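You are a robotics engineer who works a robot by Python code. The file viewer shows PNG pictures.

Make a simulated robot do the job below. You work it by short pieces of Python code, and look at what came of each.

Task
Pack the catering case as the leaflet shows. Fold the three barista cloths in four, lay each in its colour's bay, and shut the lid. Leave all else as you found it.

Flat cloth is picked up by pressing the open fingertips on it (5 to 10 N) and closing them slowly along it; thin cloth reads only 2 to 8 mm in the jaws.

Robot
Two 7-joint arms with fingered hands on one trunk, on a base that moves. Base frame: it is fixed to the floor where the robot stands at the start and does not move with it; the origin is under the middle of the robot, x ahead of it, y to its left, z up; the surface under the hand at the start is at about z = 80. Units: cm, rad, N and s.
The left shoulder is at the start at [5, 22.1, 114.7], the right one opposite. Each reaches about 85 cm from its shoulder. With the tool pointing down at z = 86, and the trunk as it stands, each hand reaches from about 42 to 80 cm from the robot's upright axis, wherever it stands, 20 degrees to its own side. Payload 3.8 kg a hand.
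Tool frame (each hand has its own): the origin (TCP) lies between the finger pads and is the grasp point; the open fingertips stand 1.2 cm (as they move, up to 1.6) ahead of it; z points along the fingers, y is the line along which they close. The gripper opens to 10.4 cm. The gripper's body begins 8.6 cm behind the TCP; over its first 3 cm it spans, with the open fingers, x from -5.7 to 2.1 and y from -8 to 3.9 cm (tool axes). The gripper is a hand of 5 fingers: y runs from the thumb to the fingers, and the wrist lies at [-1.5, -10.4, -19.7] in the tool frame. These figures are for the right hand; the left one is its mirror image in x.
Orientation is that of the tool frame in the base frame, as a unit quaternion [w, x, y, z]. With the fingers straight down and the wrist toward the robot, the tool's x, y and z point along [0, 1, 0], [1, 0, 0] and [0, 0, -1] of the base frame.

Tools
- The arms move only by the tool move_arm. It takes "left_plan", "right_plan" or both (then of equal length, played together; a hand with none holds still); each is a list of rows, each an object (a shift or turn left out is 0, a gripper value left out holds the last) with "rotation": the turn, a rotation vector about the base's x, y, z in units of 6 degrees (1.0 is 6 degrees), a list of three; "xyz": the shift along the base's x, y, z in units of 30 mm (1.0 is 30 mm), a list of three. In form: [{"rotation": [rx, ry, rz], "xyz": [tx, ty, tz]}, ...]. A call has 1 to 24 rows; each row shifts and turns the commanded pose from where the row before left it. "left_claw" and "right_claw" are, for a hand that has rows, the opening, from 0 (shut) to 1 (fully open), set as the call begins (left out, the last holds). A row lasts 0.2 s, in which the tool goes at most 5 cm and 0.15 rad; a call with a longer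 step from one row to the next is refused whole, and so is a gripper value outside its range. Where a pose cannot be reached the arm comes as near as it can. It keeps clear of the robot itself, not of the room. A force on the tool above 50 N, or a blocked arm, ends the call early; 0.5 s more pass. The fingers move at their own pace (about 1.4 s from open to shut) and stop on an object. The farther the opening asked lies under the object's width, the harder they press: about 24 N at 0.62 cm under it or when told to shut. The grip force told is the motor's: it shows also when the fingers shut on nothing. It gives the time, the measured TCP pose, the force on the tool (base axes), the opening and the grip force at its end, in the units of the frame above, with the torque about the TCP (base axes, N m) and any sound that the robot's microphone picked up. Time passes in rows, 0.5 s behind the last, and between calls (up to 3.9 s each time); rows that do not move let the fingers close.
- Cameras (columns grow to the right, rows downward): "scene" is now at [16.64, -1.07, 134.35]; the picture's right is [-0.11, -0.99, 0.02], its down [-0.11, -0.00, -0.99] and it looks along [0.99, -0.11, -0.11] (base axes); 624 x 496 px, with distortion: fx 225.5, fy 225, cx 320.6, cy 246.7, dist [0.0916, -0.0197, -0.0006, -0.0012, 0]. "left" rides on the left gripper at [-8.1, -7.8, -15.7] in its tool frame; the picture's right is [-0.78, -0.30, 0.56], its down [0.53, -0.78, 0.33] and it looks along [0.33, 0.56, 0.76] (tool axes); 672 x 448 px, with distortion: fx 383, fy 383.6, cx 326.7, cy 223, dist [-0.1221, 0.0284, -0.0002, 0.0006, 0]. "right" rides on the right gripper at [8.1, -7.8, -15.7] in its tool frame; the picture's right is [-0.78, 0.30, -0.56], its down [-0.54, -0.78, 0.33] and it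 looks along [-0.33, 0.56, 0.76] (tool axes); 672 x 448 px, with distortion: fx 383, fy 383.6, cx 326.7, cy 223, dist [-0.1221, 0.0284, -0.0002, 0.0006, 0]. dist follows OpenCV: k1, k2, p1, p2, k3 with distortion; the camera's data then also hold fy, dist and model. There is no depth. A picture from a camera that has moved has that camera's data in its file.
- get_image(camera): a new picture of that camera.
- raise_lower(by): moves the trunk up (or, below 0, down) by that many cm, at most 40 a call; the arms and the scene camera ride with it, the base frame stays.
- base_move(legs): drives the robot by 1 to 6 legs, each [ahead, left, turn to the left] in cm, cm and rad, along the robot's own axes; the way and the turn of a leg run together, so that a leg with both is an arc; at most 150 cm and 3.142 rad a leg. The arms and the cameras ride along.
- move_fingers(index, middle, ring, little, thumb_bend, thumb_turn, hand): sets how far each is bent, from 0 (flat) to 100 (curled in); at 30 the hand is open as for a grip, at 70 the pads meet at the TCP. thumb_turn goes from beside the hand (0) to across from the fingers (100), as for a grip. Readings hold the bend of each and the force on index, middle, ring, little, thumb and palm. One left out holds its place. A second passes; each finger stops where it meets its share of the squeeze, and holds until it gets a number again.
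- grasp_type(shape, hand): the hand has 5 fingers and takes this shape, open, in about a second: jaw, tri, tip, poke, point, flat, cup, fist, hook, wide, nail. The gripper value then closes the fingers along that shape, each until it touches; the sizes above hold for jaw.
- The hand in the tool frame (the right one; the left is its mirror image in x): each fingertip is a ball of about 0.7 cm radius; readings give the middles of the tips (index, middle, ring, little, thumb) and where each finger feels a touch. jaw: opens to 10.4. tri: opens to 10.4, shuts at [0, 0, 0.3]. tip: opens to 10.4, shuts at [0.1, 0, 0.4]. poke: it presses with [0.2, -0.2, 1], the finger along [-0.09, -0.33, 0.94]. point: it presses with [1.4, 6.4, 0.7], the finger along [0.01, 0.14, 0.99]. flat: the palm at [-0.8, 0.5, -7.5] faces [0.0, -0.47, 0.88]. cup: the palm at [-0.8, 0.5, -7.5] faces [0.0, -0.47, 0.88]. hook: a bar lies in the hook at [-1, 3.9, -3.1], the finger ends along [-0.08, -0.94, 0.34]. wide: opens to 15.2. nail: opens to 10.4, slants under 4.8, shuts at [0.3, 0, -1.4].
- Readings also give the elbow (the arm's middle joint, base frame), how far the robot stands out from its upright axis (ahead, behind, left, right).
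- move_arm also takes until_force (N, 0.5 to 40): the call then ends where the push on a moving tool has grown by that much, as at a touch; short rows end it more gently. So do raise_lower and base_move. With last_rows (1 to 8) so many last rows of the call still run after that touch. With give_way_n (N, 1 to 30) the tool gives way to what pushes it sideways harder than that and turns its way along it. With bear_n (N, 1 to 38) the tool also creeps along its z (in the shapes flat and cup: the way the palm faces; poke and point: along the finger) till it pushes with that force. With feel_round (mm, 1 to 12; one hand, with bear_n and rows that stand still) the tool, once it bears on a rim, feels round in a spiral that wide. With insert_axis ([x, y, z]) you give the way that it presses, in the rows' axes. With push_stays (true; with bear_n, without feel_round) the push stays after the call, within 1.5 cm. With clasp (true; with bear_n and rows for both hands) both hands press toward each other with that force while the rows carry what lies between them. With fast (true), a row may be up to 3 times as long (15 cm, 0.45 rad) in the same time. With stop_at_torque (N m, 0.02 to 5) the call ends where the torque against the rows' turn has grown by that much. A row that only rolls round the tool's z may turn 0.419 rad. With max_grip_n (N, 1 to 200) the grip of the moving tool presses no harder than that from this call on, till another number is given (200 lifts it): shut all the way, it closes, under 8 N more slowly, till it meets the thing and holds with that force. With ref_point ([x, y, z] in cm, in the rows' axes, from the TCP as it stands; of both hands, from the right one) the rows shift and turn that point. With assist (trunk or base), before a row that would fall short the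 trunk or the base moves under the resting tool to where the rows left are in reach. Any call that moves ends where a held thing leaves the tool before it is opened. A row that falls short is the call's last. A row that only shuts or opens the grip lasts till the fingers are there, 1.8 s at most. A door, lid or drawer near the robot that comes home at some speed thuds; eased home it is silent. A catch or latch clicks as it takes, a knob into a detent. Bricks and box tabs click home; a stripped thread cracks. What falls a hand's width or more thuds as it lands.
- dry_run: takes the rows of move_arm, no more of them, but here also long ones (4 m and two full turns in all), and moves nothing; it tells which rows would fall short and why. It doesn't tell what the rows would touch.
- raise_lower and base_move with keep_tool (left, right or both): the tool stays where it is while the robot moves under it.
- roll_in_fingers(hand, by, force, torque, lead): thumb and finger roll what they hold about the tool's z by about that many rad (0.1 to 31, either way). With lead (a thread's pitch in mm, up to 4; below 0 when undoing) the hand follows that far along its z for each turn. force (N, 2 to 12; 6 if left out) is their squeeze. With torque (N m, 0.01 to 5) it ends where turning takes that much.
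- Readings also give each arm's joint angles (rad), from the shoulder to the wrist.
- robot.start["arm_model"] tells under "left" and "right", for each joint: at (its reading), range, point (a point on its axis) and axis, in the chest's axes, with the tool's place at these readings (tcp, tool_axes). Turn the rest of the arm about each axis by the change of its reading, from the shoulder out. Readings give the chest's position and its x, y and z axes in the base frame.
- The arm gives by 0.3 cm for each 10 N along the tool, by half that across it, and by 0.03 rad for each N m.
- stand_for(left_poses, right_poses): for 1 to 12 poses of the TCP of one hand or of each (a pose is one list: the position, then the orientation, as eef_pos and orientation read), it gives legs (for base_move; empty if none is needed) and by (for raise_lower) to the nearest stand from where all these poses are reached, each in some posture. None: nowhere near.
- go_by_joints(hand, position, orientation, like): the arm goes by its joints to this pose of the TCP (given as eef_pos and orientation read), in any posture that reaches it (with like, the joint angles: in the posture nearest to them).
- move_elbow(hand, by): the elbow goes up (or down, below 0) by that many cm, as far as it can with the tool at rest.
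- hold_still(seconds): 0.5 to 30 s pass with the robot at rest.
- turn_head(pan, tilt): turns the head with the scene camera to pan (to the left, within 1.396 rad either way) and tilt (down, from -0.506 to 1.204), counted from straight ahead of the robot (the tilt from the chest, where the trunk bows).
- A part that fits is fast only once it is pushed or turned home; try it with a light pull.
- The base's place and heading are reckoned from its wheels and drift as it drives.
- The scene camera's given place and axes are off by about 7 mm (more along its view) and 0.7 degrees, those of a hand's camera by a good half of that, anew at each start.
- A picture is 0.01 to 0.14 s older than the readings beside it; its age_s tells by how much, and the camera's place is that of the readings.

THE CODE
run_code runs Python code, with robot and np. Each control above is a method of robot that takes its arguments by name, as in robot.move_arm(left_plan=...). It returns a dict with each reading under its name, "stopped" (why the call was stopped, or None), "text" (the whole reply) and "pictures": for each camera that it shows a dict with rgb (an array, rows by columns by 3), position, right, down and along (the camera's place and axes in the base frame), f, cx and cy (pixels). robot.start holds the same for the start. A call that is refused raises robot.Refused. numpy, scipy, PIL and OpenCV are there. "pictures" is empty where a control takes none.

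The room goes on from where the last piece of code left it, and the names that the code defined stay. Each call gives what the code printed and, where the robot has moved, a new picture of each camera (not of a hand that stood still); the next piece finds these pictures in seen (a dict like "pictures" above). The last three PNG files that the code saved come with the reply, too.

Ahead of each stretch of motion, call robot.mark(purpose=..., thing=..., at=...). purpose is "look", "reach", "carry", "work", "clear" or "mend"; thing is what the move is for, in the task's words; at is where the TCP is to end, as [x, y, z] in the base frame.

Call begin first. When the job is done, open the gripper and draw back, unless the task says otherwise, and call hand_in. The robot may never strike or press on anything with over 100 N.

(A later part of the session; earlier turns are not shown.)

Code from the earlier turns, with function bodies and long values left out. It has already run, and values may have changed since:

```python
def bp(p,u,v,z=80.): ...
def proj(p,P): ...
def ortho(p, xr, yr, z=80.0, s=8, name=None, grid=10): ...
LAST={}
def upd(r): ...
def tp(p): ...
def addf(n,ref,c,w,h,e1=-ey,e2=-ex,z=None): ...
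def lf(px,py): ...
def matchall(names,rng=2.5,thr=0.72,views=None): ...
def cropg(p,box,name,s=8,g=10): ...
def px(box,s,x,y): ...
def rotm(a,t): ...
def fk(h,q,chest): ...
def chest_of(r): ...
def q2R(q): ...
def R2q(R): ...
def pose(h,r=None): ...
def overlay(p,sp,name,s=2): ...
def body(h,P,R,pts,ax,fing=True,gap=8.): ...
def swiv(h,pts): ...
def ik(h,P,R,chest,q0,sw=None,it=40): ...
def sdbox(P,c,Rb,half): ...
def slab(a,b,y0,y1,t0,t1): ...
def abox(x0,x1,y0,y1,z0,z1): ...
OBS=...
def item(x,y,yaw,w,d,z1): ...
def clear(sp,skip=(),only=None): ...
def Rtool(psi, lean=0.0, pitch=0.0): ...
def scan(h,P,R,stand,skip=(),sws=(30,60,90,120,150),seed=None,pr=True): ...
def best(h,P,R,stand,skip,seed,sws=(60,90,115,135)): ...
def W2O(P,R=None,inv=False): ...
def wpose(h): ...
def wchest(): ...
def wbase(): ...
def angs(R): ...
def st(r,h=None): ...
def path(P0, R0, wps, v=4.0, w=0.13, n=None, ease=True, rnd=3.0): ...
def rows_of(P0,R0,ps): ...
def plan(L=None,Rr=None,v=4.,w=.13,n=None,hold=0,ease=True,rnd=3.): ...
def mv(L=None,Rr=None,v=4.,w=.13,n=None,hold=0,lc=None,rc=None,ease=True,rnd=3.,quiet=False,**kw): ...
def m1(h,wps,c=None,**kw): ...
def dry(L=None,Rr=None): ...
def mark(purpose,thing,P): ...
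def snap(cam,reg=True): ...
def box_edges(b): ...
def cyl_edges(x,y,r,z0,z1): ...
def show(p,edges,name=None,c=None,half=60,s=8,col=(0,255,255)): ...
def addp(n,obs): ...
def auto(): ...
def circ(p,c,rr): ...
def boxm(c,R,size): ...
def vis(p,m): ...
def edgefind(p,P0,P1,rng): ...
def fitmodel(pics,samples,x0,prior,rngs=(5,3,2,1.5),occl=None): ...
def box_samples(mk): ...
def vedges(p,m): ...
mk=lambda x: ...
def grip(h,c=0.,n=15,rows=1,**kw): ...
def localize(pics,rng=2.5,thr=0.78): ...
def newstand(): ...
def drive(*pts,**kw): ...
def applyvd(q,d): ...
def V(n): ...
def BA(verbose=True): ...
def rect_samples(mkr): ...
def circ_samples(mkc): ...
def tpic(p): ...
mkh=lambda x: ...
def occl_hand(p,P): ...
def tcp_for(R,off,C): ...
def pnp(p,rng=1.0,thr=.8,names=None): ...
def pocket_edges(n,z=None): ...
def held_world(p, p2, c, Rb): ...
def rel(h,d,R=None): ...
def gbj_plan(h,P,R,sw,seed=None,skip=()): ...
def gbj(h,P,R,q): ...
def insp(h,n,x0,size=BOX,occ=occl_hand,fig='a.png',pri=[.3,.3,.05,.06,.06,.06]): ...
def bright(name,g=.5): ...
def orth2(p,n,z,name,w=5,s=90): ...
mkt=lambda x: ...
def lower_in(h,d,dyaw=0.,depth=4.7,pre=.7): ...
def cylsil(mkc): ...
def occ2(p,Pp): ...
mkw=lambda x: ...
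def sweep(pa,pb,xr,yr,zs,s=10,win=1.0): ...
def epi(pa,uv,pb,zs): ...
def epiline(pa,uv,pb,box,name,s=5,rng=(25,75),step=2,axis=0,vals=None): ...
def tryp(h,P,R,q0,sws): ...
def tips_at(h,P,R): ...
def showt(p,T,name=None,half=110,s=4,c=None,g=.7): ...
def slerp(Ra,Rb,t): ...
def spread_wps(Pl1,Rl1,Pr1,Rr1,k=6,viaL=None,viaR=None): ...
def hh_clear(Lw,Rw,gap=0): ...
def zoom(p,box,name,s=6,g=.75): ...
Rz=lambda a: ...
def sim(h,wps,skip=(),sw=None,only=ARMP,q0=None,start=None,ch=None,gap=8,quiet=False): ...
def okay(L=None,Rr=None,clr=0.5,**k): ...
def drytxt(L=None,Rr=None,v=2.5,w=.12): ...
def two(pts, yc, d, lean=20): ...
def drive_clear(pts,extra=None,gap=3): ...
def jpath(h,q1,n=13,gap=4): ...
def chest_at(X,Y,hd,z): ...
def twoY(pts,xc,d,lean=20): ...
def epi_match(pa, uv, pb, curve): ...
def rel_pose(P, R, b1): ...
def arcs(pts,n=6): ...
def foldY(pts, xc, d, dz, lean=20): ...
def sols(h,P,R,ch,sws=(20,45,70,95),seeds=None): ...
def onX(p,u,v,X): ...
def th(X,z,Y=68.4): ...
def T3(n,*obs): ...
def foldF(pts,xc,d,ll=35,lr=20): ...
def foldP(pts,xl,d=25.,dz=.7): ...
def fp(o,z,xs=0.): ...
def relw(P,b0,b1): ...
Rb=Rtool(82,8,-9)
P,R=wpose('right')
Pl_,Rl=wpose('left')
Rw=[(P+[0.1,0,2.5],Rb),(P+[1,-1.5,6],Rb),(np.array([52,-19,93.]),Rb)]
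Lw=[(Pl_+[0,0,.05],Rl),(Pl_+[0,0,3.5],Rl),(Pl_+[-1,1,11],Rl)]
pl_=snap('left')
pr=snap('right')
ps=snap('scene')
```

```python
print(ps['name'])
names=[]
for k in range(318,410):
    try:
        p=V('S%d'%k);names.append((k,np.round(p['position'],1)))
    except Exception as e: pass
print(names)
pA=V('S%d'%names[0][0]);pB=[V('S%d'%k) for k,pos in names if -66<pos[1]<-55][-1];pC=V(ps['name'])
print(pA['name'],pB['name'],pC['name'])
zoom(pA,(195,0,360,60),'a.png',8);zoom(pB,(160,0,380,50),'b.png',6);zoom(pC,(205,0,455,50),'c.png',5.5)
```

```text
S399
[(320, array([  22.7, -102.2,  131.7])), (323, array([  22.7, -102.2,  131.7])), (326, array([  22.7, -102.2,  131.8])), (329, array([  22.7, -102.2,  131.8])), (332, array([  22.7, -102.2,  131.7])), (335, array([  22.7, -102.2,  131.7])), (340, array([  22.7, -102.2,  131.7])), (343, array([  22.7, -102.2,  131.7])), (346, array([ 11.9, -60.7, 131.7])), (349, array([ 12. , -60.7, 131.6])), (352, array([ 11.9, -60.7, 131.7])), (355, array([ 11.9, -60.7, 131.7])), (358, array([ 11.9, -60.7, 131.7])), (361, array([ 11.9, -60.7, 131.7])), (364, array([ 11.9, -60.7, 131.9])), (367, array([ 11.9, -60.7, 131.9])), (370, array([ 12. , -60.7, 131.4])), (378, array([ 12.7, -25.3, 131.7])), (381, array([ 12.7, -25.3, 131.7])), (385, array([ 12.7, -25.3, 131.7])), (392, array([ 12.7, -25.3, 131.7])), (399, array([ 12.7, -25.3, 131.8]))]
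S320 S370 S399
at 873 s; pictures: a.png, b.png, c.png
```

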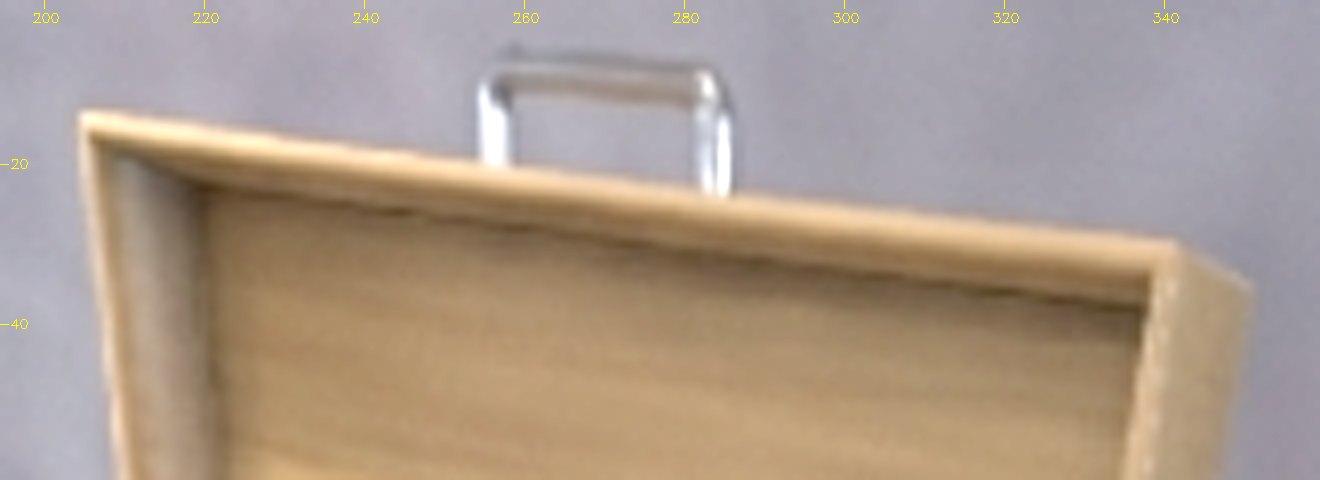

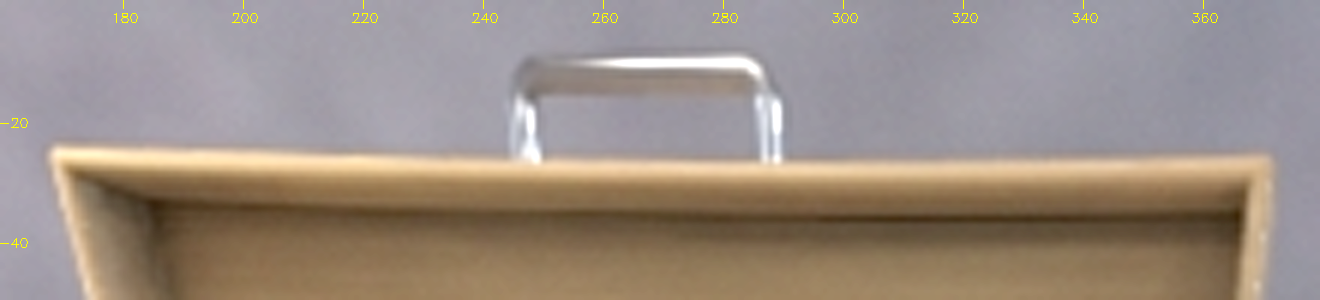

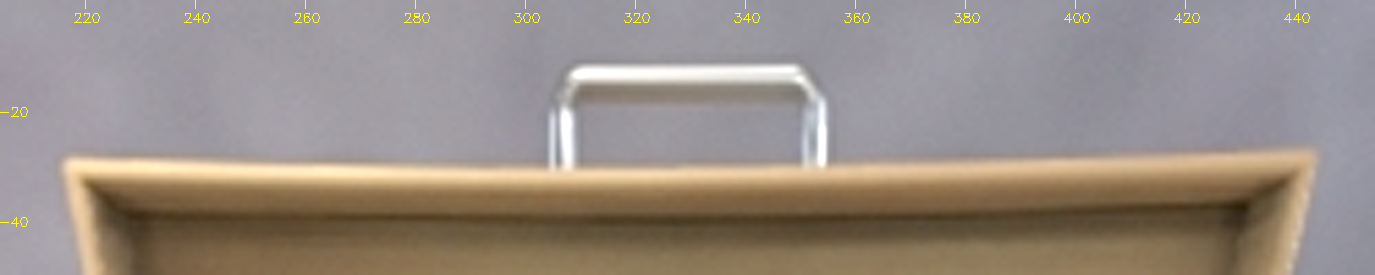

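```python
hl=T3('handle L',(pA,256.3,9.3),(pB,246.8,11.7),(pC,306.8,14.3))
hr=T3('handle R',(pA,283.7,10.4),(pB,287.5,11.8),(pC,352.6,14.2))
T3('rim L',(pA,204.3,13.3),(pB,167.6,23.8),(pC,216.2,28.2))
T3('rim R',(pA,341.6,29.8),(pB,371.3,25.3),(pC,443.8,26.8))
def onY(p,u,v,Y):
    a=bp(p,u,v,100.);c=np.array(p['position']);d=a-c;return c+d*(Y-c[1])/d[1]
print('back R',onY(pA,351,35.5,-56.6),'front R',onY(pA,341.6,29.8,-56.6))
print(OBS['lidback'],OBS['lidT'],OBS['wall'])
print(LAST['trunk travel left (down, up)'],LAST['stands out'],LAST['chest position'])
zoom(pA,(200,120,360,200),'a.png',8)
```

```text
handle L [ 98.7 -20.8 128. ] [[0.1, -1.0], [-0.3, 0.6], [0.3, 0.7]]
handle R [ 98.8 -32.6 128.1] [[0.2, 0.0], [-0.3, 0.1], [0.2, -0.1]]
rim L [ 95.1   2.2 125.6] [[-0.0, 0.1], [0.2, 0.1], [-0.2, -0.1]]
rim R [ 95.9 -55.6 125.6] [[-0.0, 0.0], [0.0, 0.2], [-0.0, -0.2]]
back R [ 99.35 -56.6  124.36] front R [ 94.3 -56.6 125.7]
(array([ 94.21, -27.2 , 104.84]), array([[ 0.21,  0.  ,  0.98],
       [ 0.  ,  1.  ,  0.  ],
       [ 0.98,  0.  , -0.21]]), array([20.04, 29.5 ,  0.5 ])) (array([ 96.56, -27.2 , 124.35]), array([[ 0.2 ,  0.  ,  0.98],
       [ 0.  ,  1.  ,  0.  ],
       [ 0.98,  0.  , -0.2 ]]), array([ 0.51, 29.5 ,  2.3 ])) (array([123., 100., 125.]), array([[1., 0., 0.],
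       [0., 1., 0.],
       [0., 0., 1.]]), array([  7., 300., 125.]))
[-27.0, 18.6] [62.8, 37.7, 52.6, 34.8] [4.36, -23.75, 119.86]
at 873 s; pictures: a.png
```

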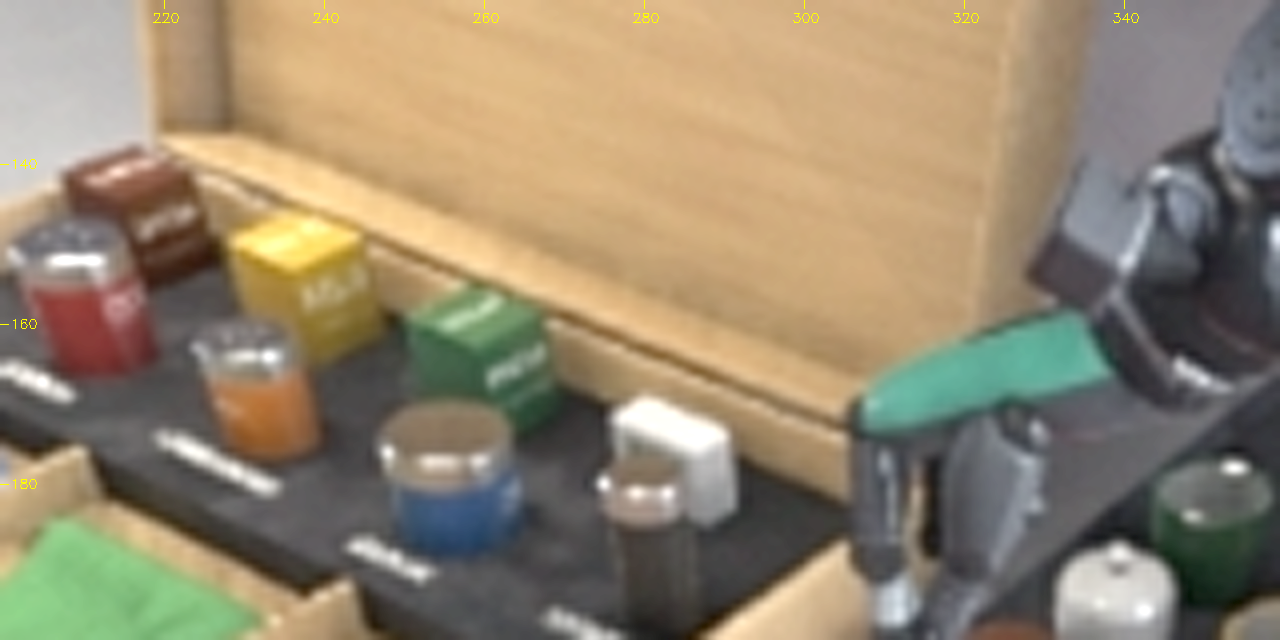

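```python
HX,HZ=86.,86.1;RB=43.8;A0=106.4;A1=3.8;YB=-27.0
def barat(a): return np.array([HX-RB*np.cos(np.radians(a)),YB,HZ+RB*np.sin(np.radians(a))])
def lidpose(a,p0=38,p1=78,psi=0,dz=1.4):
    f=(A0-a)/(A0-A1);R=Rtool(psi,0,p0+(p1-p0)*f);return barat(a)+R@np.array([0.,0,dz]),R
import io,contextlib
def q_(f,*a,**k):
    with contextlib.redirect_stdout(io.StringIO()): return f(*a,**k)
for (X,Y,hd,z) in [(6,-4,30,128),(8,-6,30,128),(10,-4,20,128),(14,-2,0,128),(8,-10,30,122),(10,-8,25,125),(10,-8,25,133)]:
    ch=chest_at(X,Y,hd,z);print('stand',X,Y,hd,z)
    for a in (A0,80,55,30,A1):
        P,R=lidpose(a);S=q_(sols,'right',P,R,ch,sws=(30,60))
        print('  ',a,[(sw,np.round(q,2).tolist()) for sw,q in S if q[5]<0])
```

```text
stand 6 -4 30 128
   106.4 [(30, [1.34, 0.84, -0.29, 0.77, 0.48, -0.72, 0.1]), (60, [1.54, 1.01, -0.93, 0.77, 0.78, -0.61, 0.34])]
   80 [(30, [0.3, 0.8, 0.55, 2.0, 0.34, -1.05, 0.34]), (60, [-0.21, 1.18, 0.73, 2.0, 0.39, -0.9, 0.81])]
   55 []
   30 []
   3.8 []
stand 8 -6 30 128
   106.4 [(30, [1.2, 0.84, -0.19, 0.98, 0.39, -0.82, 0.2]), (60, [1.41, 1.07, -0.82, 0.98, 0.65, -0.7, 0.49])]
   80 [(30, [0.28, 0.77, 0.54, 2.09, 0.29, -1.11, 0.38]), (60, [-0.21, 1.17, 0.72, 2.09, 0.35, -0.98, 0.85])]
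   55 []
   30 []
   3.8 []
stand 10 -4 20 128
   106.4 [(30, [1.33, 0.66, -0.33, 0.88, 0.4, -0.77, 0.18]), (60, [1.52, 0.85, -0.93, 0.88, 0.68, -0.66, 0.45])]
   80 [(30, [0.48, 0.73, 0.27, 2.04, 0.28, -1.1, 0.38]), (60, [0.3, 1.18, 0.18, 2.04, 0.34, -0.96, 0.85])]
   55 []
   30 []
   3.8 []
stand 14 -2 0 128
   106.4 [(30, [1.59, 0.21, -0.51, 0.46, 0.49, -0.59, 0.06]), (60, [1.68, 0.3, -1.04, 0.46, 0.85, -0.52, 0.23])]
   80 [(30, [0.79, 0.53, -0.18, 1.92, 0.25, -1.04, 0.38]), (60, [1.03, 0.94, -0.61, 1.92, 0.32, -0.92, 0.85])]
   55 []
   30 []
   3.8 [(30, [-0.68, -0.18, 0.28, 1.7, 2.86, -1.15, -2.82]), (60, [-0.73, 0.26, -0.08, 1.7, -2.82, -1.15, 3.0])]
stand 8 -10 30 122
   106.4 [(30, [1.43, 0.78, -0.35, 0.9, 0.35, -0.89, 0.24]), (60, [1.66, 0.97, -0.99, 0.9, 0.66, -0.79, 0.49])]
   80 [(30, [0.59, 0.84, 0.31, 2.05, 0.25, -1.29, 0.42]), (60, [0.28, 1.28, 0.35, 2.05, 0.41, -1.15, 0.84])]
   55 []
   30 []
   3.8 []
stand 10 -8 25 125
   106.4 [(30, [1.32, 0.72, -0.3, 1.0, 0.34, -0.89, 0.25]), (60, [1.54, 0.94, -0.92, 1.0, 0.62, -0.78, 0.53])]
   80 [(30, [0.52, 0.76, 0.29, 2.1, 0.24, -1.23, 0.42]), (60, [0.29, 1.22, 0.26, 2.1, 0.36, -1.1, 0.87])]
   55 []
   30 []
   3.8 []
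stand 10 -8 25 133
   106.4 [(30, [1.08, 0.71, -0.18, 1.08, 0.28, -0.79, 0.3]), (60, [1.27, 0.96, -0.77, 1.08, 0.48, -0.69, 0.64])]
   80 [(30, [0.27, 0.65, 0.35, 2.14, 0.13, -1.05, 0.45]), (60, [0.02, 1.11, 0.34, 2.14, 0.15, -0.98, 0.96])]
   55 []
   30 [(60, [-1.14, 0.15, 0.11, 2.41, -2.29, -0.8, 2.5])]
   3.8 []
at 873 s; pictures: none, as the robot has not moved
```

```python
def arctest(h,X,Y,hd,z,p0=38,p1=70,sw=40,verbose=False):
    ch=chest_at(X,Y,hd,z)
    P,R=lidpose(A0,p0,p1);S=[q for s_,q in q_(sols,h,P,R,ch,sws=(sw,)) if q[5]<0]
    if not S: return None
    rng=np.array(robot.start['arm_model'][h]['range'])
    q=S[0];worst=9;err=0;qs=[]
    for a in np.linspace(A0,A1,15):
        P,R=lidpose(a,p0,p1)
        q,e1,e2=ik(h,P,R,ch,q)
        m=min((q-rng[:,0]).min(),(rng[:,1]-q).min());worst=min(worst,m);err=max(err,e1);qs.append(q)
        if verbose: print(round(a),np.round(q,2),round(e1,2))
    qs=np.array(qs)
    return round(worst,2),round(err,2),round(abs(qs[:,5]).min(),2),round(qs[0,3],2)
for h,sg in (('right',1),('left',-1)):
  for hd in (0,15,30,45):
    for dy in (15,25):
      for z in (124,136):
        sx=24.5 if dy==25 else 21
        c,s=np.cos(np.radians(hd)),np.sin(np.radians(hd))
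        X=sx-(5*c+22.1*s);Y=YB+sg*(dy+1.5)-sg*(5*s-22.1*c)
        print(h,round(X),round(Y),sg*hd,z,arctest(h,X,Y,sg*hd,z))
```

```text
right 16 12 0 124 None
right 16 12 0 136 (np.float64(0.13), np.float64(0.02), np.float64(0.04), np.float64(0.46))
right 20 22 0 124 None
right 20 22 0 136 (np.float64(0.0), np.float64(11.53), np.float64(0.03), np.float64(0.27))
right 10 10 15 124 None
right 10 10 15 136 (np.float64(0.0), np.float64(0.02), np.float64(0.38), np.float64(0.47))
right 14 20 15 124 None
right 14 20 15 136 (np.float64(0.0), np.float64(5.81), np.float64(0.04), np.float64(0.33))
right 6 6 30 124 None
right 6 6 30 136 (np.float64(0.0), np.float64(1.43), np.float64(0.31), np.float64(0.5))
right 9 16 30 124 None
right 9 16 30 136 (np.float64(0.0), np.float64(2.1), np.float64(0.11), np.float64(0.39))
right 2 2 45 124 None
right 2 2 45 136 (np.float64(0.0), np.float64(0.02), np.float64(0.09), np.float64(0.54))
right 5 12 45 124 None
right 5 12 45 136 (np.float64(0.0), np.float64(0.02), np.float64(0.54), np.float64(0.46))
left 16 -66 0 124 None
left 16 -66 0 136 (np.float64(0.13), np.float64(0.02), np.float64(0.07), np.float64(0.34))
left 20 -76 0 124 None
left 20 -76 0 136 None
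left 10 -64 -15 124 None
left 10 -64 -15 136 (np.float64(0.0), np.float64(0.02), np.float64(0.44), np.float64(0.43))
left 14 -74 -15 124 None
left 14 -74 -15 136 (np.float64(0.0), np.float64(6.66), np.float64(0.06), np.float64(0.31))
left 6 -60 -30 124 None
left 6 -60 -30 136 (np.float64(0.0), np.float64(1.29), np.float64(0.34), np.float64(0.5))
left 9 -70 -30 124 None
left 9 -70 -30 136 (np.float64(0.0), np.float64(1.89), np.float64(0.28), np.float64(0.44))
left 2 -56 -45 124 None
left 2 -56 -45 136 (np.float64(0.04), np.float64(0.02), np.float64(0.1), np.float64(0.58))
left 5 -66 -45 124 None
left 5 -66 -45 136 (np.float64(0.0), np.float64(0.02), np.float64(0.54), np.float64(0.53))
at 873 s; pictures: none, as the robot has not moved
```

```python
def arcpart(h,X,Y,hd,z,a0,a1,p0=38,p1=70,sw=40,n=6):
    ch=chest_at(X,Y,hd,z)
    P,R=lidpose(a0,p0,p1);S=[q for s_,q in q_(sols,h,P,R,ch,sws=(sw,)) if q[5]<0]
    if not S: print('none');return
    q=S[0]
    for a in np.linspace(a0,a1,n):
        P,R=lidpose(a,p0,p1);q,e1,e2=ik(h,P,R,ch,q);print('  ',round(a),np.round(P,1),np.round(q,2),round(e1,2))
for st_ in [(10,-7,25),(11,-6,20)]:
    print(st_);arcpart('right',*st_,119.9,A0,78,n=4)
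    X,Y,hd=st_;b=24
    s2=(X-b*np.cos(np.radians(hd)),Y-b*np.sin(np.radians(hd)),hd);print(s2)
    arcpart('right',*s2,119.9,78,A1,n=7)
for s2 in [(-10,-4,10),(-6,-2,0)]:
    print(s2);arcpart('right',*s2,119.9,78,A1,n=7)
```

```text
(10, -7, 25)
   106 [ 99.2 -27.  127. ] [ 1.55  0.8  -0.59  0.88  0.51 -0.88  0.28] 0.01
   97 [ 92.2 -27.  128.5] [ 1.32  1.03 -0.51  1.38  0.53 -1.04  0.5 ] 0.0
   87 [ 85.  -27.  128.8] [ 1.1   1.27 -0.41  1.75  0.57 -1.1   0.72] 0.0
   78 [ 77.9 -27.  128. ] [ 0.81  1.74 -0.35  2.08  0.63 -0.97  1.17] 0.0
(np.float64(-11.751386888879598), np.float64(-17.142838281776786), 25)
   78 [ 77.9 -27.  128. ] [ 1.47  0.65 -0.57  0.97  0.18 -0.82  0.54] 0.01
   66 [ 69.  -27.  125.1] [ 1.11  0.89 -0.48  1.59  0.11 -1.02  0.79] 0.01
   53 [ 60.9 -27.  120.4] [ 0.75  1.09 -0.38  2.   -0.03 -1.11  1.08] 0.0
   41 [ 54.1 -27.  114. ] [ 0.34  1.25 -0.29  2.27 -0.29 -1.2   1.42] 0.0
   29 [ 48.8 -27.  106.4] [ 0.02  1.25 -0.33  2.35 -0.69 -1.3   1.67] 0.0
   16 [ 45.2 -27.   97.7] [-0.1   1.1  -0.52  2.23 -1.11 -1.34  1.84] 0.0
   4 [ 43.6 -27.   88.5] [-0.09  0.9  -0.67  1.93 -1.43 -1.36  2.05] 0.0
(11, -6, 20)
   106 [ 99.2 -27.  127. ] [ 1.59  0.69 -0.62  0.82  0.52 -0.86  0.26] 0.01
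   97 [ 92.2 -27.  128.5] [ 1.37  0.92 -0.56  1.34  0.52 -1.03  0.47] 0.0
   87 [ 85.  -27.  128.8] [ 1.18  1.14 -0.47  1.73  0.54 -1.11  0.67] 0.0
   78 [ 77.9 -27.  128. ] [ 0.91  1.45 -0.33  2.05  0.58 -1.08  0.96] 0.0
(np.float64(-11.552622898861802), np.float64(-14.20848343981605), 20)
   78 [ 77.9 -27.  128. ] [ 1.53  0.56 -0.61  0.87  0.23 -0.75  0.5 ] 0.02
   66 [ 69.  -27.  125.1] [ 1.17  0.82 -0.53  1.53  0.14 -0.96  0.76] 0.01
   53 [ 60.9 -27.  120.4] [ 0.81  1.02 -0.43  1.95 -0.01 -1.04  1.03] 0.0
   41 [ 54.1 -27.  114. ] [ 0.41  1.18 -0.34  2.23 -0.29 -1.1   1.36] 0.0
   29 [ 48.8 -27.  106.4] [ 0.06  1.2  -0.34  2.32 -0.7  -1.18  1.65] 0.0
   16 [ 45.2 -27.   97.7] [-0.09  1.07 -0.49  2.2  -1.13 -1.22  1.86] 0.0
   4 [ 43.6 -27.   88.5] [-0.09  0.88 -0.64  1.91 -1.48 -1.25  2.09] 0.0
(-10, -4, 10)
   78 [ 77.9 -27.  128. ] [ 1.63  0.47 -0.66  0.66  0.49 -0.6   0.26] 0.01
   66 [ 69.  -27.  125.1] [ 1.22  0.8  -0.58  1.44  0.32 -0.8   0.63] 0.02
   53 [ 60.9 -27.  120.4] [ 0.83  1.02 -0.43  1.88  0.13 -0.83  0.95] 0.0
   41 [ 54.1 -27.  114. ] [ 0.32  1.19 -0.22  2.16 -0.22 -0.82  1.35] 0.0
   29 [ 48.8 -27.  106.4] [-0.16  1.12 -0.04  2.26 -0.72 -0.82  1.66] 0.0
   16 [ 45.2 -27.   97.7] [-0.33  0.89 -0.11  2.16 -1.29 -0.77  1.96] 0.0
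   4 [ 43.6 -27.   88.5] [-0.28  0.76 -0.3   1.86 -1.76 -0.87  2.33] 0.0
(-6, -2, 0)
   78 [ 77.9 -27.  128. ] [ 1.62  0.32 -0.66  0.69  0.51 -0.6   0.24] 0.01
   66 [ 69.  -27.  125.1] [ 1.25  0.63 -0.6   1.45  0.33 -0.8   0.57] 0.02
   53 [ 60.9 -27.  120.4] [ 0.9   0.83 -0.48  1.88  0.16 -0.83  0.81] 0.0
   41 [ 54.1 -27.  114. ] [ 0.45  0.95 -0.31  2.16 -0.15 -0.76  1.08] 0.0
   29 [ 48.8 -27.  106.4] [-0.02  0.84 -0.14  2.26 -0.63 -0.61  1.34] 0.0
   16 [ 45.2 -27.   97.7] [-0.29  0.37  0.    2.16 -1.49 -0.22  1.8 ] 0.0
   4 [ 43.6 -27.   88.5] [-0.27  0.58 -0.25  1.87 -2.06 -0.65  2.48] 0.0
at 873 s; pictures: none, as the robot has not moved
```

```python
S1=(10.,-7.,25.)
Pg,Rg=lidpose(A0,38,70)
Ppre=Pg-11*Rg[:,2]
Pn,Rn=rel_pose(Ppre,Rg,S1);print(Ppre,Pn)
Pr_,Rr0=wpose('right')
Rw=[(np.array([53,-35,104.]),slerp(Rr0,Rn,.3)),(np.array([59,-60,122.]),slerp(Rr0,Rn,.7)),(Pn,Rn)]
Lw=[(np.array([50,-1,97.]),Rtool(-25,0,3)),(np.array([44,2,98.]),Rtool(-15,0,8)),(np.array([41,4,98.]),Rtool(-10,0,12))]
print(drytxt(L=Lw,Rr=Rw,v=4.5,w=.14))
sim('left',Lw);sim('right',Rw);hh_clear(Lw,Rw)
```

```text
[ 92.46 -27.   135.68] [ 64.63 -78.83 135.68]
every row is in reach
sim left worst (7.7, 'hand', 'leaflet', array([54.1, -2.7, 94.6])) err 0.0 margin 0.08 min|q6| 0.63 q [ 2.1   1.78 -2.14  2.43  0.88 -0.82  0.72] sw 87
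sim right worst (12.0, 'hand', 'div1', array([ 51.8, -20.5,  93.7])) err 0.0 margin 0.67 min|q6| 1.05 q [ 1.91  1.02 -1.1   1.13  0.79 -1.05  0.47] sw 60
hand-hand (np.float64(8.3), 'hand', 'hand', 0) dist 17.6 94.0
at 873 s; pictures: scene
```

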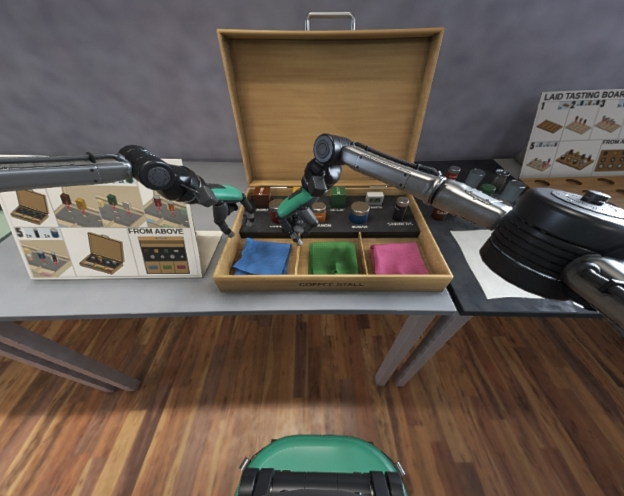

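```python
Lw=[(np.array([51.5,-1,96.]),Rtool(-27,0,2)),(np.array([47,2,96.5]),Rtool(-22,0,4)),(np.array([44,4,96.]),Rtool(-18,0,6))]
if okay(Lw,Rw):
    mark('reach','lid',Pg)
    upd(robot.grasp_type(shape='tri',hand='right'))
    mv(L=Lw,Rr=Rw,v=4.5,w=.14,rc=.6)
    goal=(10.,-7.,np.radians(25))
    print(drive_clear(arcs([goal])))
```

```text
sim left worst (7.5, 'hand', 'leaflet', array([54.3, -2.6, 94.5])) err 0.0 margin 0.29 min|q6| 0.63 q [ 2.08  1.59 -2.15  2.23  1.14 -0.75  0.49] sw 93
sim right worst (12.0, 'hand', 'div1', array([ 51.8, -20.5,  93.7])) err 0.0 margin 0.67 min|q6| 1.05 q [ 1.91  1.02 -1.1   1.13  0.79 -1.05  0.47] sw 60
t 878.9 stopped: None | base [ -1.09 -25.17  -0.01] chest [ -1.3 -25.  119.8]
  left [43.87  4.11 96.01] [-18.1   0.1   5.8] F [0.  0.  0.3] gap 3.52 grip 0.1 ff [0.0, 0.1, 0.0, 0.1, 0.1, 0.1] 
     q [ 2.05  1.6  -2.11  2.23  1.15 -0.76  0.47] sw 93 clr (11.4, 'hand', 'leaflet')
  right [ 64.78 -78.84 135.96] [-25.7   0.   37.8] F [-0.1  0.2 -0.8] gap 6.37 grip 0.1 ff [0.0, 0.0, 0.1, 0.0, 0.0, 0.0] 
     q [ 1.91  1.01 -1.09  1.12  0.78 -1.06  0.46] sw 59 clr (39.4, 'hand', 'lidR')
  > left joints allow a turn about the tool's z of: [3.316, -2.443]
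  > right joints allow a turn about the tool's z of: [1.222, -0.873]
  > stops so far: 1
drive clearance (8.8, 'thumb', 'lidT', array([ 9.9, -7.2,  0.4]))
8.8
at 879 s; pictures: scene, right, left
```

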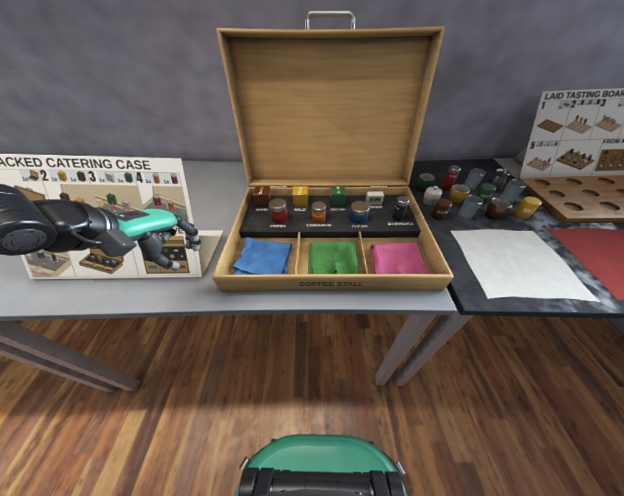

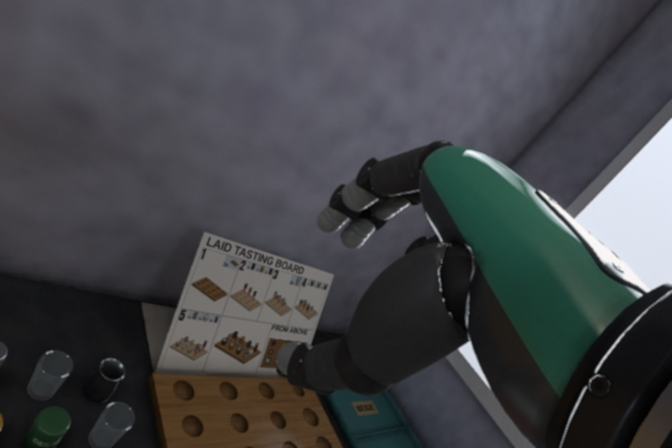

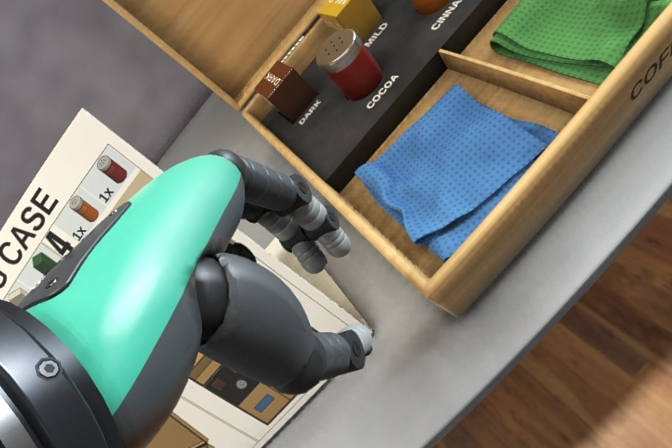

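```python
ps=snap('scene')
zoom(ps,(205,170,465,300),'a.png',5.5)
pD=V('S378');zoom(pD,(0,150,215,285),'b.png',6)
```

```text
at 879 s; pictures: a.png, b.png
```

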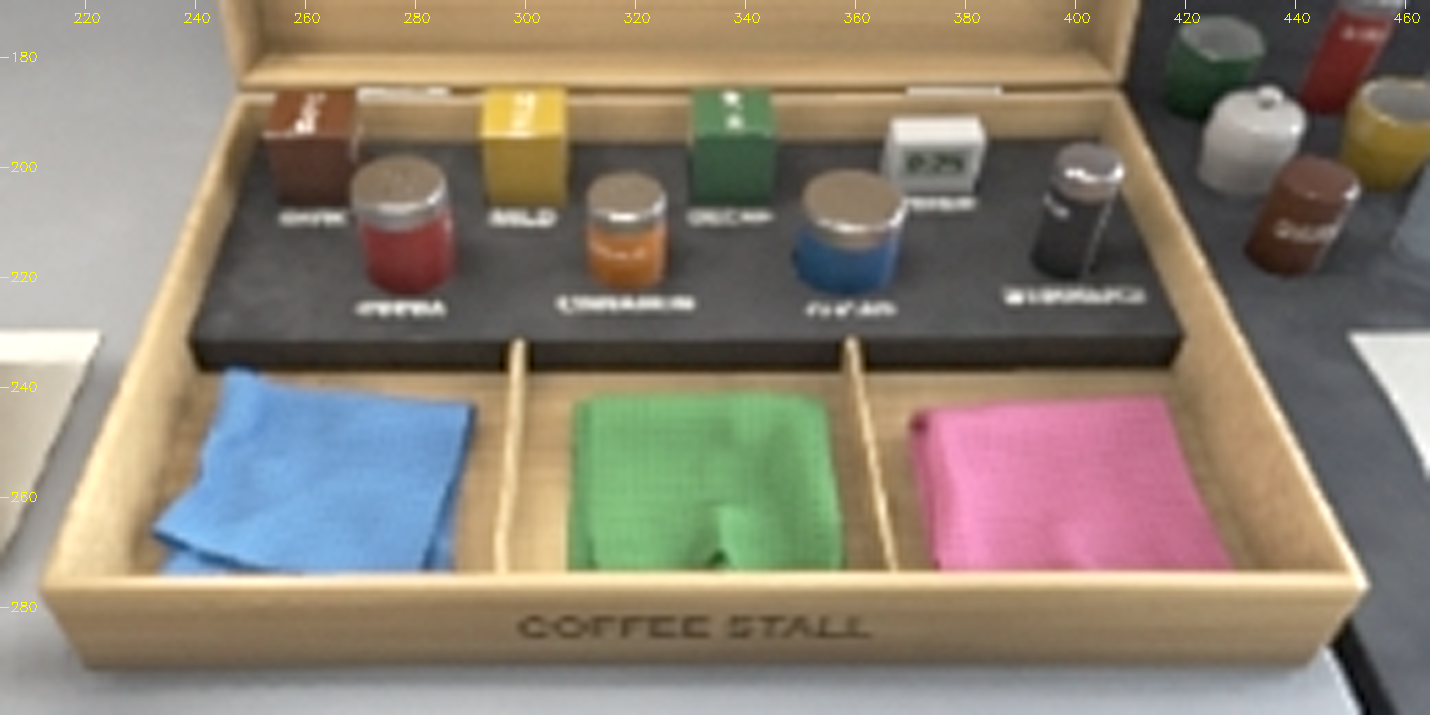

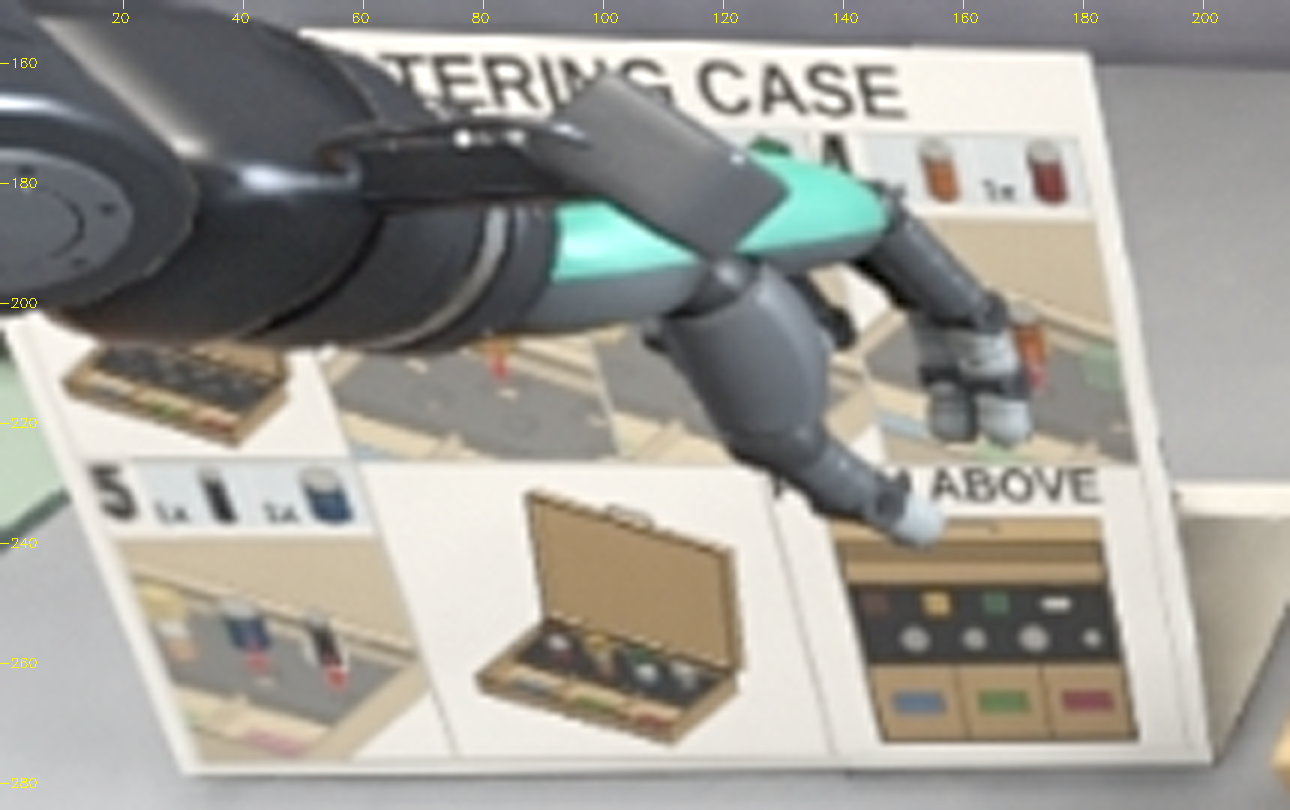

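```python
mark('reach','lid',Pg)
drive((10.,-7.,np.radians(25)))
upd(robot.turn_head(pan=-0.66,tilt=0.45))
ps=snap('scene');pl_=snap('left');pr=snap('right');localize([ps,pl_,pr],3.)
print(wbase(),wpose('left')[0],wpose('right'))
```

```text
t 881.3 stopped: None | base [ 9.41 -7.43  0.45] chest [  9.2  -7.6 119.6]
  left [37.17 38.71 96.14] [ 7.9 -0.   6.1] F [ 0.7  0.4 -0.2] gap 3.52 grip 0.0 ff [0.0, 0.0, 0.0, 0.1, 0.1, 0.0] 
     q [ 2.05  1.6  -2.11  2.23  1.15 -0.75  0.47] sw 92 clr (17.6, 'hand', 'leaflet')
  right [ 92.32 -26.74 135.94] [ 0.2 -0.  37.9] F [-0.7 -0.4  0.3] gap 6.37 grip 0.0 ff [0.0, 0.1, 0.0, 0.1, 0.0, 0.0] 
     q [ 1.91  1.   -1.09  1.12  0.78 -1.06  0.46] sw 59 clr (13.9, 'hand', 'lidT')
  > stops so far: 1
loc [1.223, -0.547, -0.015] [('S401', 16), ('L402', 2)] med 0.05 max 2.4
(np.float64(9.72940746270893), np.float64(-7.092518166395089), np.float64(0.4421438983419085)) [37.51 39.09 96.11] (array([ 92.66, -26.37, 135.93]), array([[-0.  ,  0.79,  0.61],
       [ 1.  ,  0.  ,  0.  ],
       [ 0.  ,  0.61, -0.79]]))
at 883 s; pictures: scene, right, left
```

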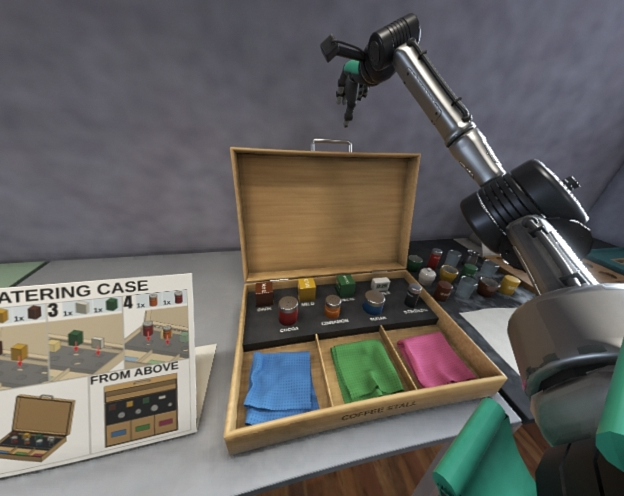

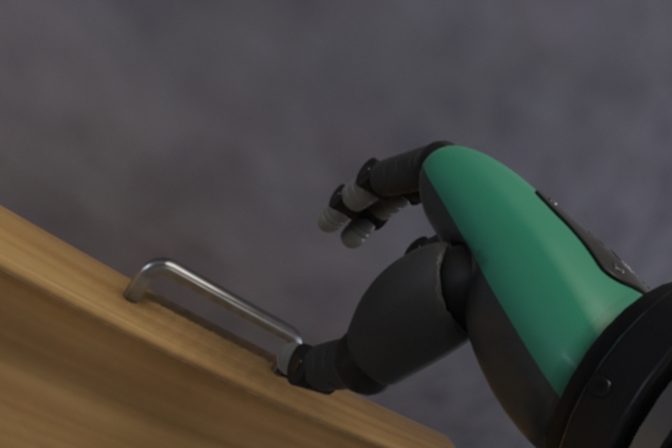

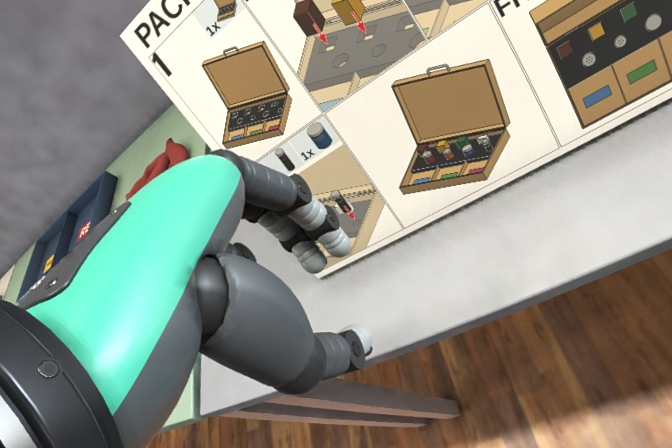

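```python
ps=snap('scene');pr=snap('right')
zoom(ps,(295,95,375,170),'a.png',11);zoom(pr,(100,230,340,400),'b.png',5)
for P in ([98.5,-21,128.1],[98.5,-32.8,128.1],[94.8,-21,125.6],[94.8,-32.8,125.6]): print(P,proj(pr,np.array(P)),proj(ps,np.array(P)))
P,R=wpose('right')
for t in LAST['right_fingertips']: w_=P+R@np.array(t);print(np.round(w_,1),proj(ps,w_),proj(pr,w_))
```

```text
[98.5, -21, 128.1] [[157.92 265.38]] [[313.17 139.79]]
[98.5, -32.8, 128.1] [[301.64 344.73]] [[350.8  141.42]]
[94.8, -21, 125.6] [[121.   327.03]] [[315.03 150.89]]
[94.8, -32.8, 125.6] [[282.8  404.36]] [[353.5  152.15]]
[ 95.9 -25.5 138. ] [[332.97  99.65]] [[308.73 205.29]]
[ 95.8 -27.2 138. ] [[339.12 100.11]] [[332.73 222.33]]
[ 88.8 -28.9 139.9] [[354.54  89.69]] [[417.32 283.06]]
[ 88.2 -30.  140.3] [[359.96  87.28]] [[448.69 295.3 ]]
[ 89.8 -26.3 133.3] [[340.11 121.42]] [[268.61 344.11]]
at 883 s; pictures: a.png, b.png
```

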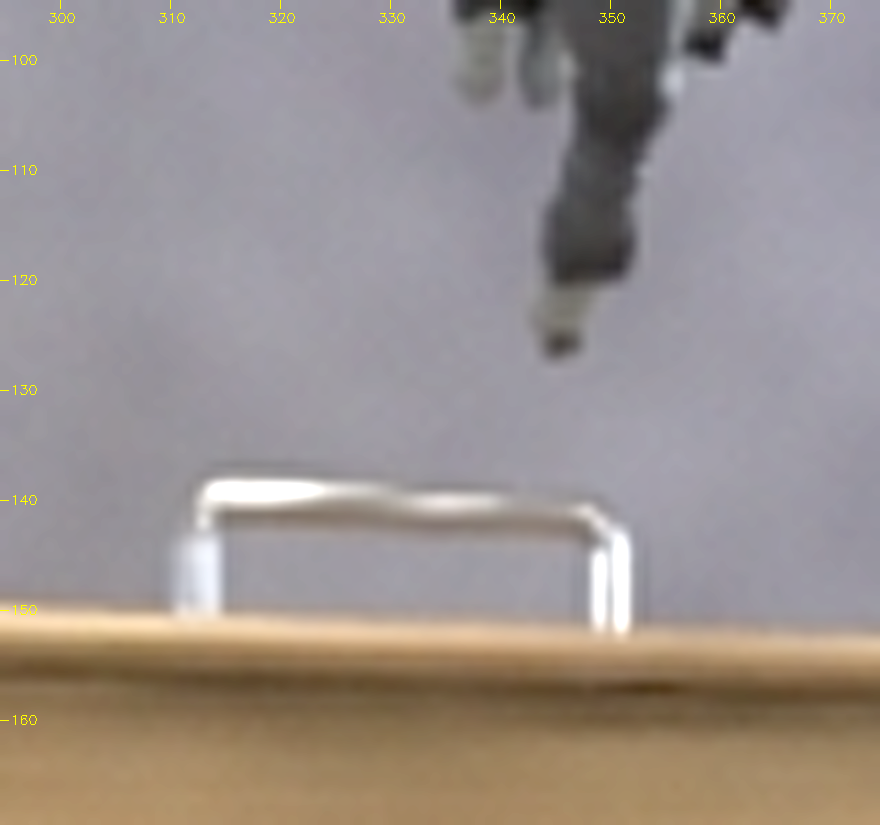

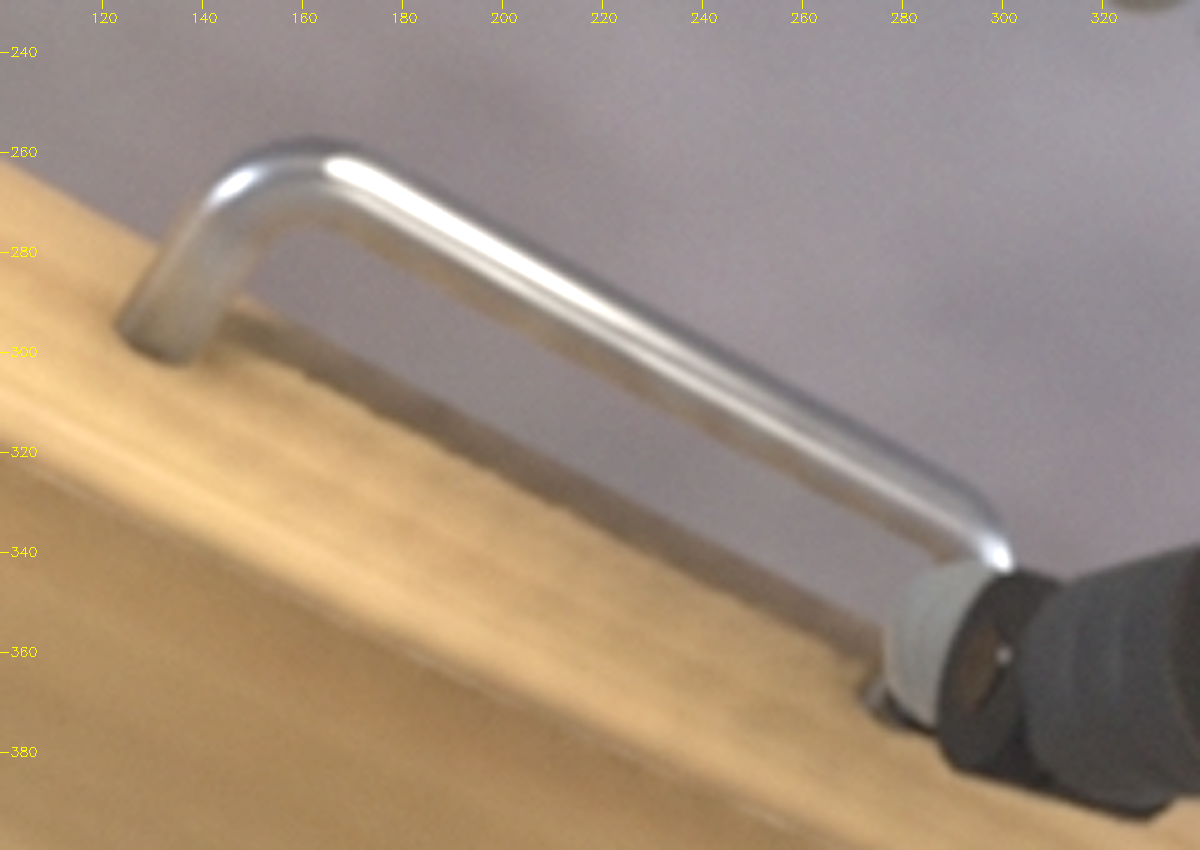

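```python
T3('L',(pr,155,260),(ps,312.2,140.2));T3('R',(pr,301,340),(ps,350,141.7))
T3('L3',(pr,155,260),(ps,312.2,140.2),(pA,256.3,9.3),(pB,246.8,11.7));T3('R3',(pr,301,340),(ps,350,141.7),(pA,283.7,10.4),(pB,287.5,11.8))
print('post base',onY(pr,131,296,-20.9),'corner',onY(pr,155,260,-20.9),onY(pr,301,340,-32.7))
print('rim edge',bp(pr,100,322,125.6),bp(pr,260,397,125.6))
print(pr['position'])
```

```text
L [ 99.1 -20.7 127.9] [[0.7, 0.7], [-0.2, -0.1]]
R [ 99.2 -32.8 128. ] [[-0.6, -0.2], [0.1, -0.1]]
L3 [ 98.9 -20.7 127.9] [[-0.1, 1.8], [-0.1, -0.0], [0.3, -0.9], [-0.3, 0.7]]
R3 [ 98.8 -32.6 128.1] [[-1.4, 1.4], [0.0, -0.3], [0.3, -0.1], [-0.1, -0.1]]
post base [103.59 -20.9  120.64] corner [103.86 -20.9  124.72] [ 98.87 -32.7  128.19]
rim edge [ 94.4  -19.83 125.6 ] [ 94.56 -30.93 125.6 ]
[ 76.49 -19.66 143.24]
at 883 s; pictures: none, as the robot has not moved
```

```python
HX=86.2;BAR=np.array([99.0,-26.7,128.0]);RB=np.hypot(BAR[0]-HX,BAR[2]-HZ);A0=180-np.degrees(np.arctan2(BAR[2]-HZ,BAR[0]-HX));YB=-25.7
print(RB,A0)
Pg,Rg=lidpose(A0,34,70,dz=1.1);Pg=Pg+.2*Rg[:,1]
Rw=[(Pg-4.2*Rg[:,2],Rg)]
if okay(None,Rw):
    mv(Rr=Rw,v=1.6,rc=.28,hold=1)
pr=snap('right')
P,R=wpose('right');print('bar in tool',R.T@(BAR-P))
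zoom(pr,(150,170,430,400),'b.png',4.5)
for y in (-20.8,-25.7,-26.7,-32.7): print(y,proj(pr,np.array([99,y,128.])))
print(LAST['right_fingertips'])
```

```text
43.811528163258586 106.98734913606555
sim right worst (8.3, 'hand', 'lidT', array([ 97.4, -25.7, 130.7])) err 0.0 margin 0.79 min|q6| 0.94 q [ 1.88  0.86 -1.11  0.83  0.8  -0.94  0.38] sw 60
t 884.7 stopped: None | base [ 9.73 -7.09  0.44] chest [  9.6  -7.2 119.6]
  right [ 97.34 -25.73 130.59] [ 0.4  0.3 34.3] F [ 0.3 -0.2  1.2] gap 2.75 grip 0.1 ff [0.0, 0.0, 0.0, 0.1, 0.1, 0.1] 
     q [ 1.86  0.87 -1.09  0.84  0.8  -0.94  0.37] sw 59 clr (8.2, 'hand', 'lidT')
  > right joints allow a turn about the tool's z of: [0.873, -0.524]
  > stops so far: 1
bar in tool [-0.96 -0.09  3.08]
-20.8 [[193.87 239.21]]
-25.7 [[272.11 286.62]]
-26.7 [[286.78 295.35]]
-32.7 [[365.54 341.46]]
[[0.84, 2.16, 0.47], [-0.86, 2.08, 0.48], [-2.54, -0.66, -5.49], [-3.67, -0.85, -6.17], [0.05, -2.37, 0.37]]
at 885 s; pictures: scene, right, b.png
```

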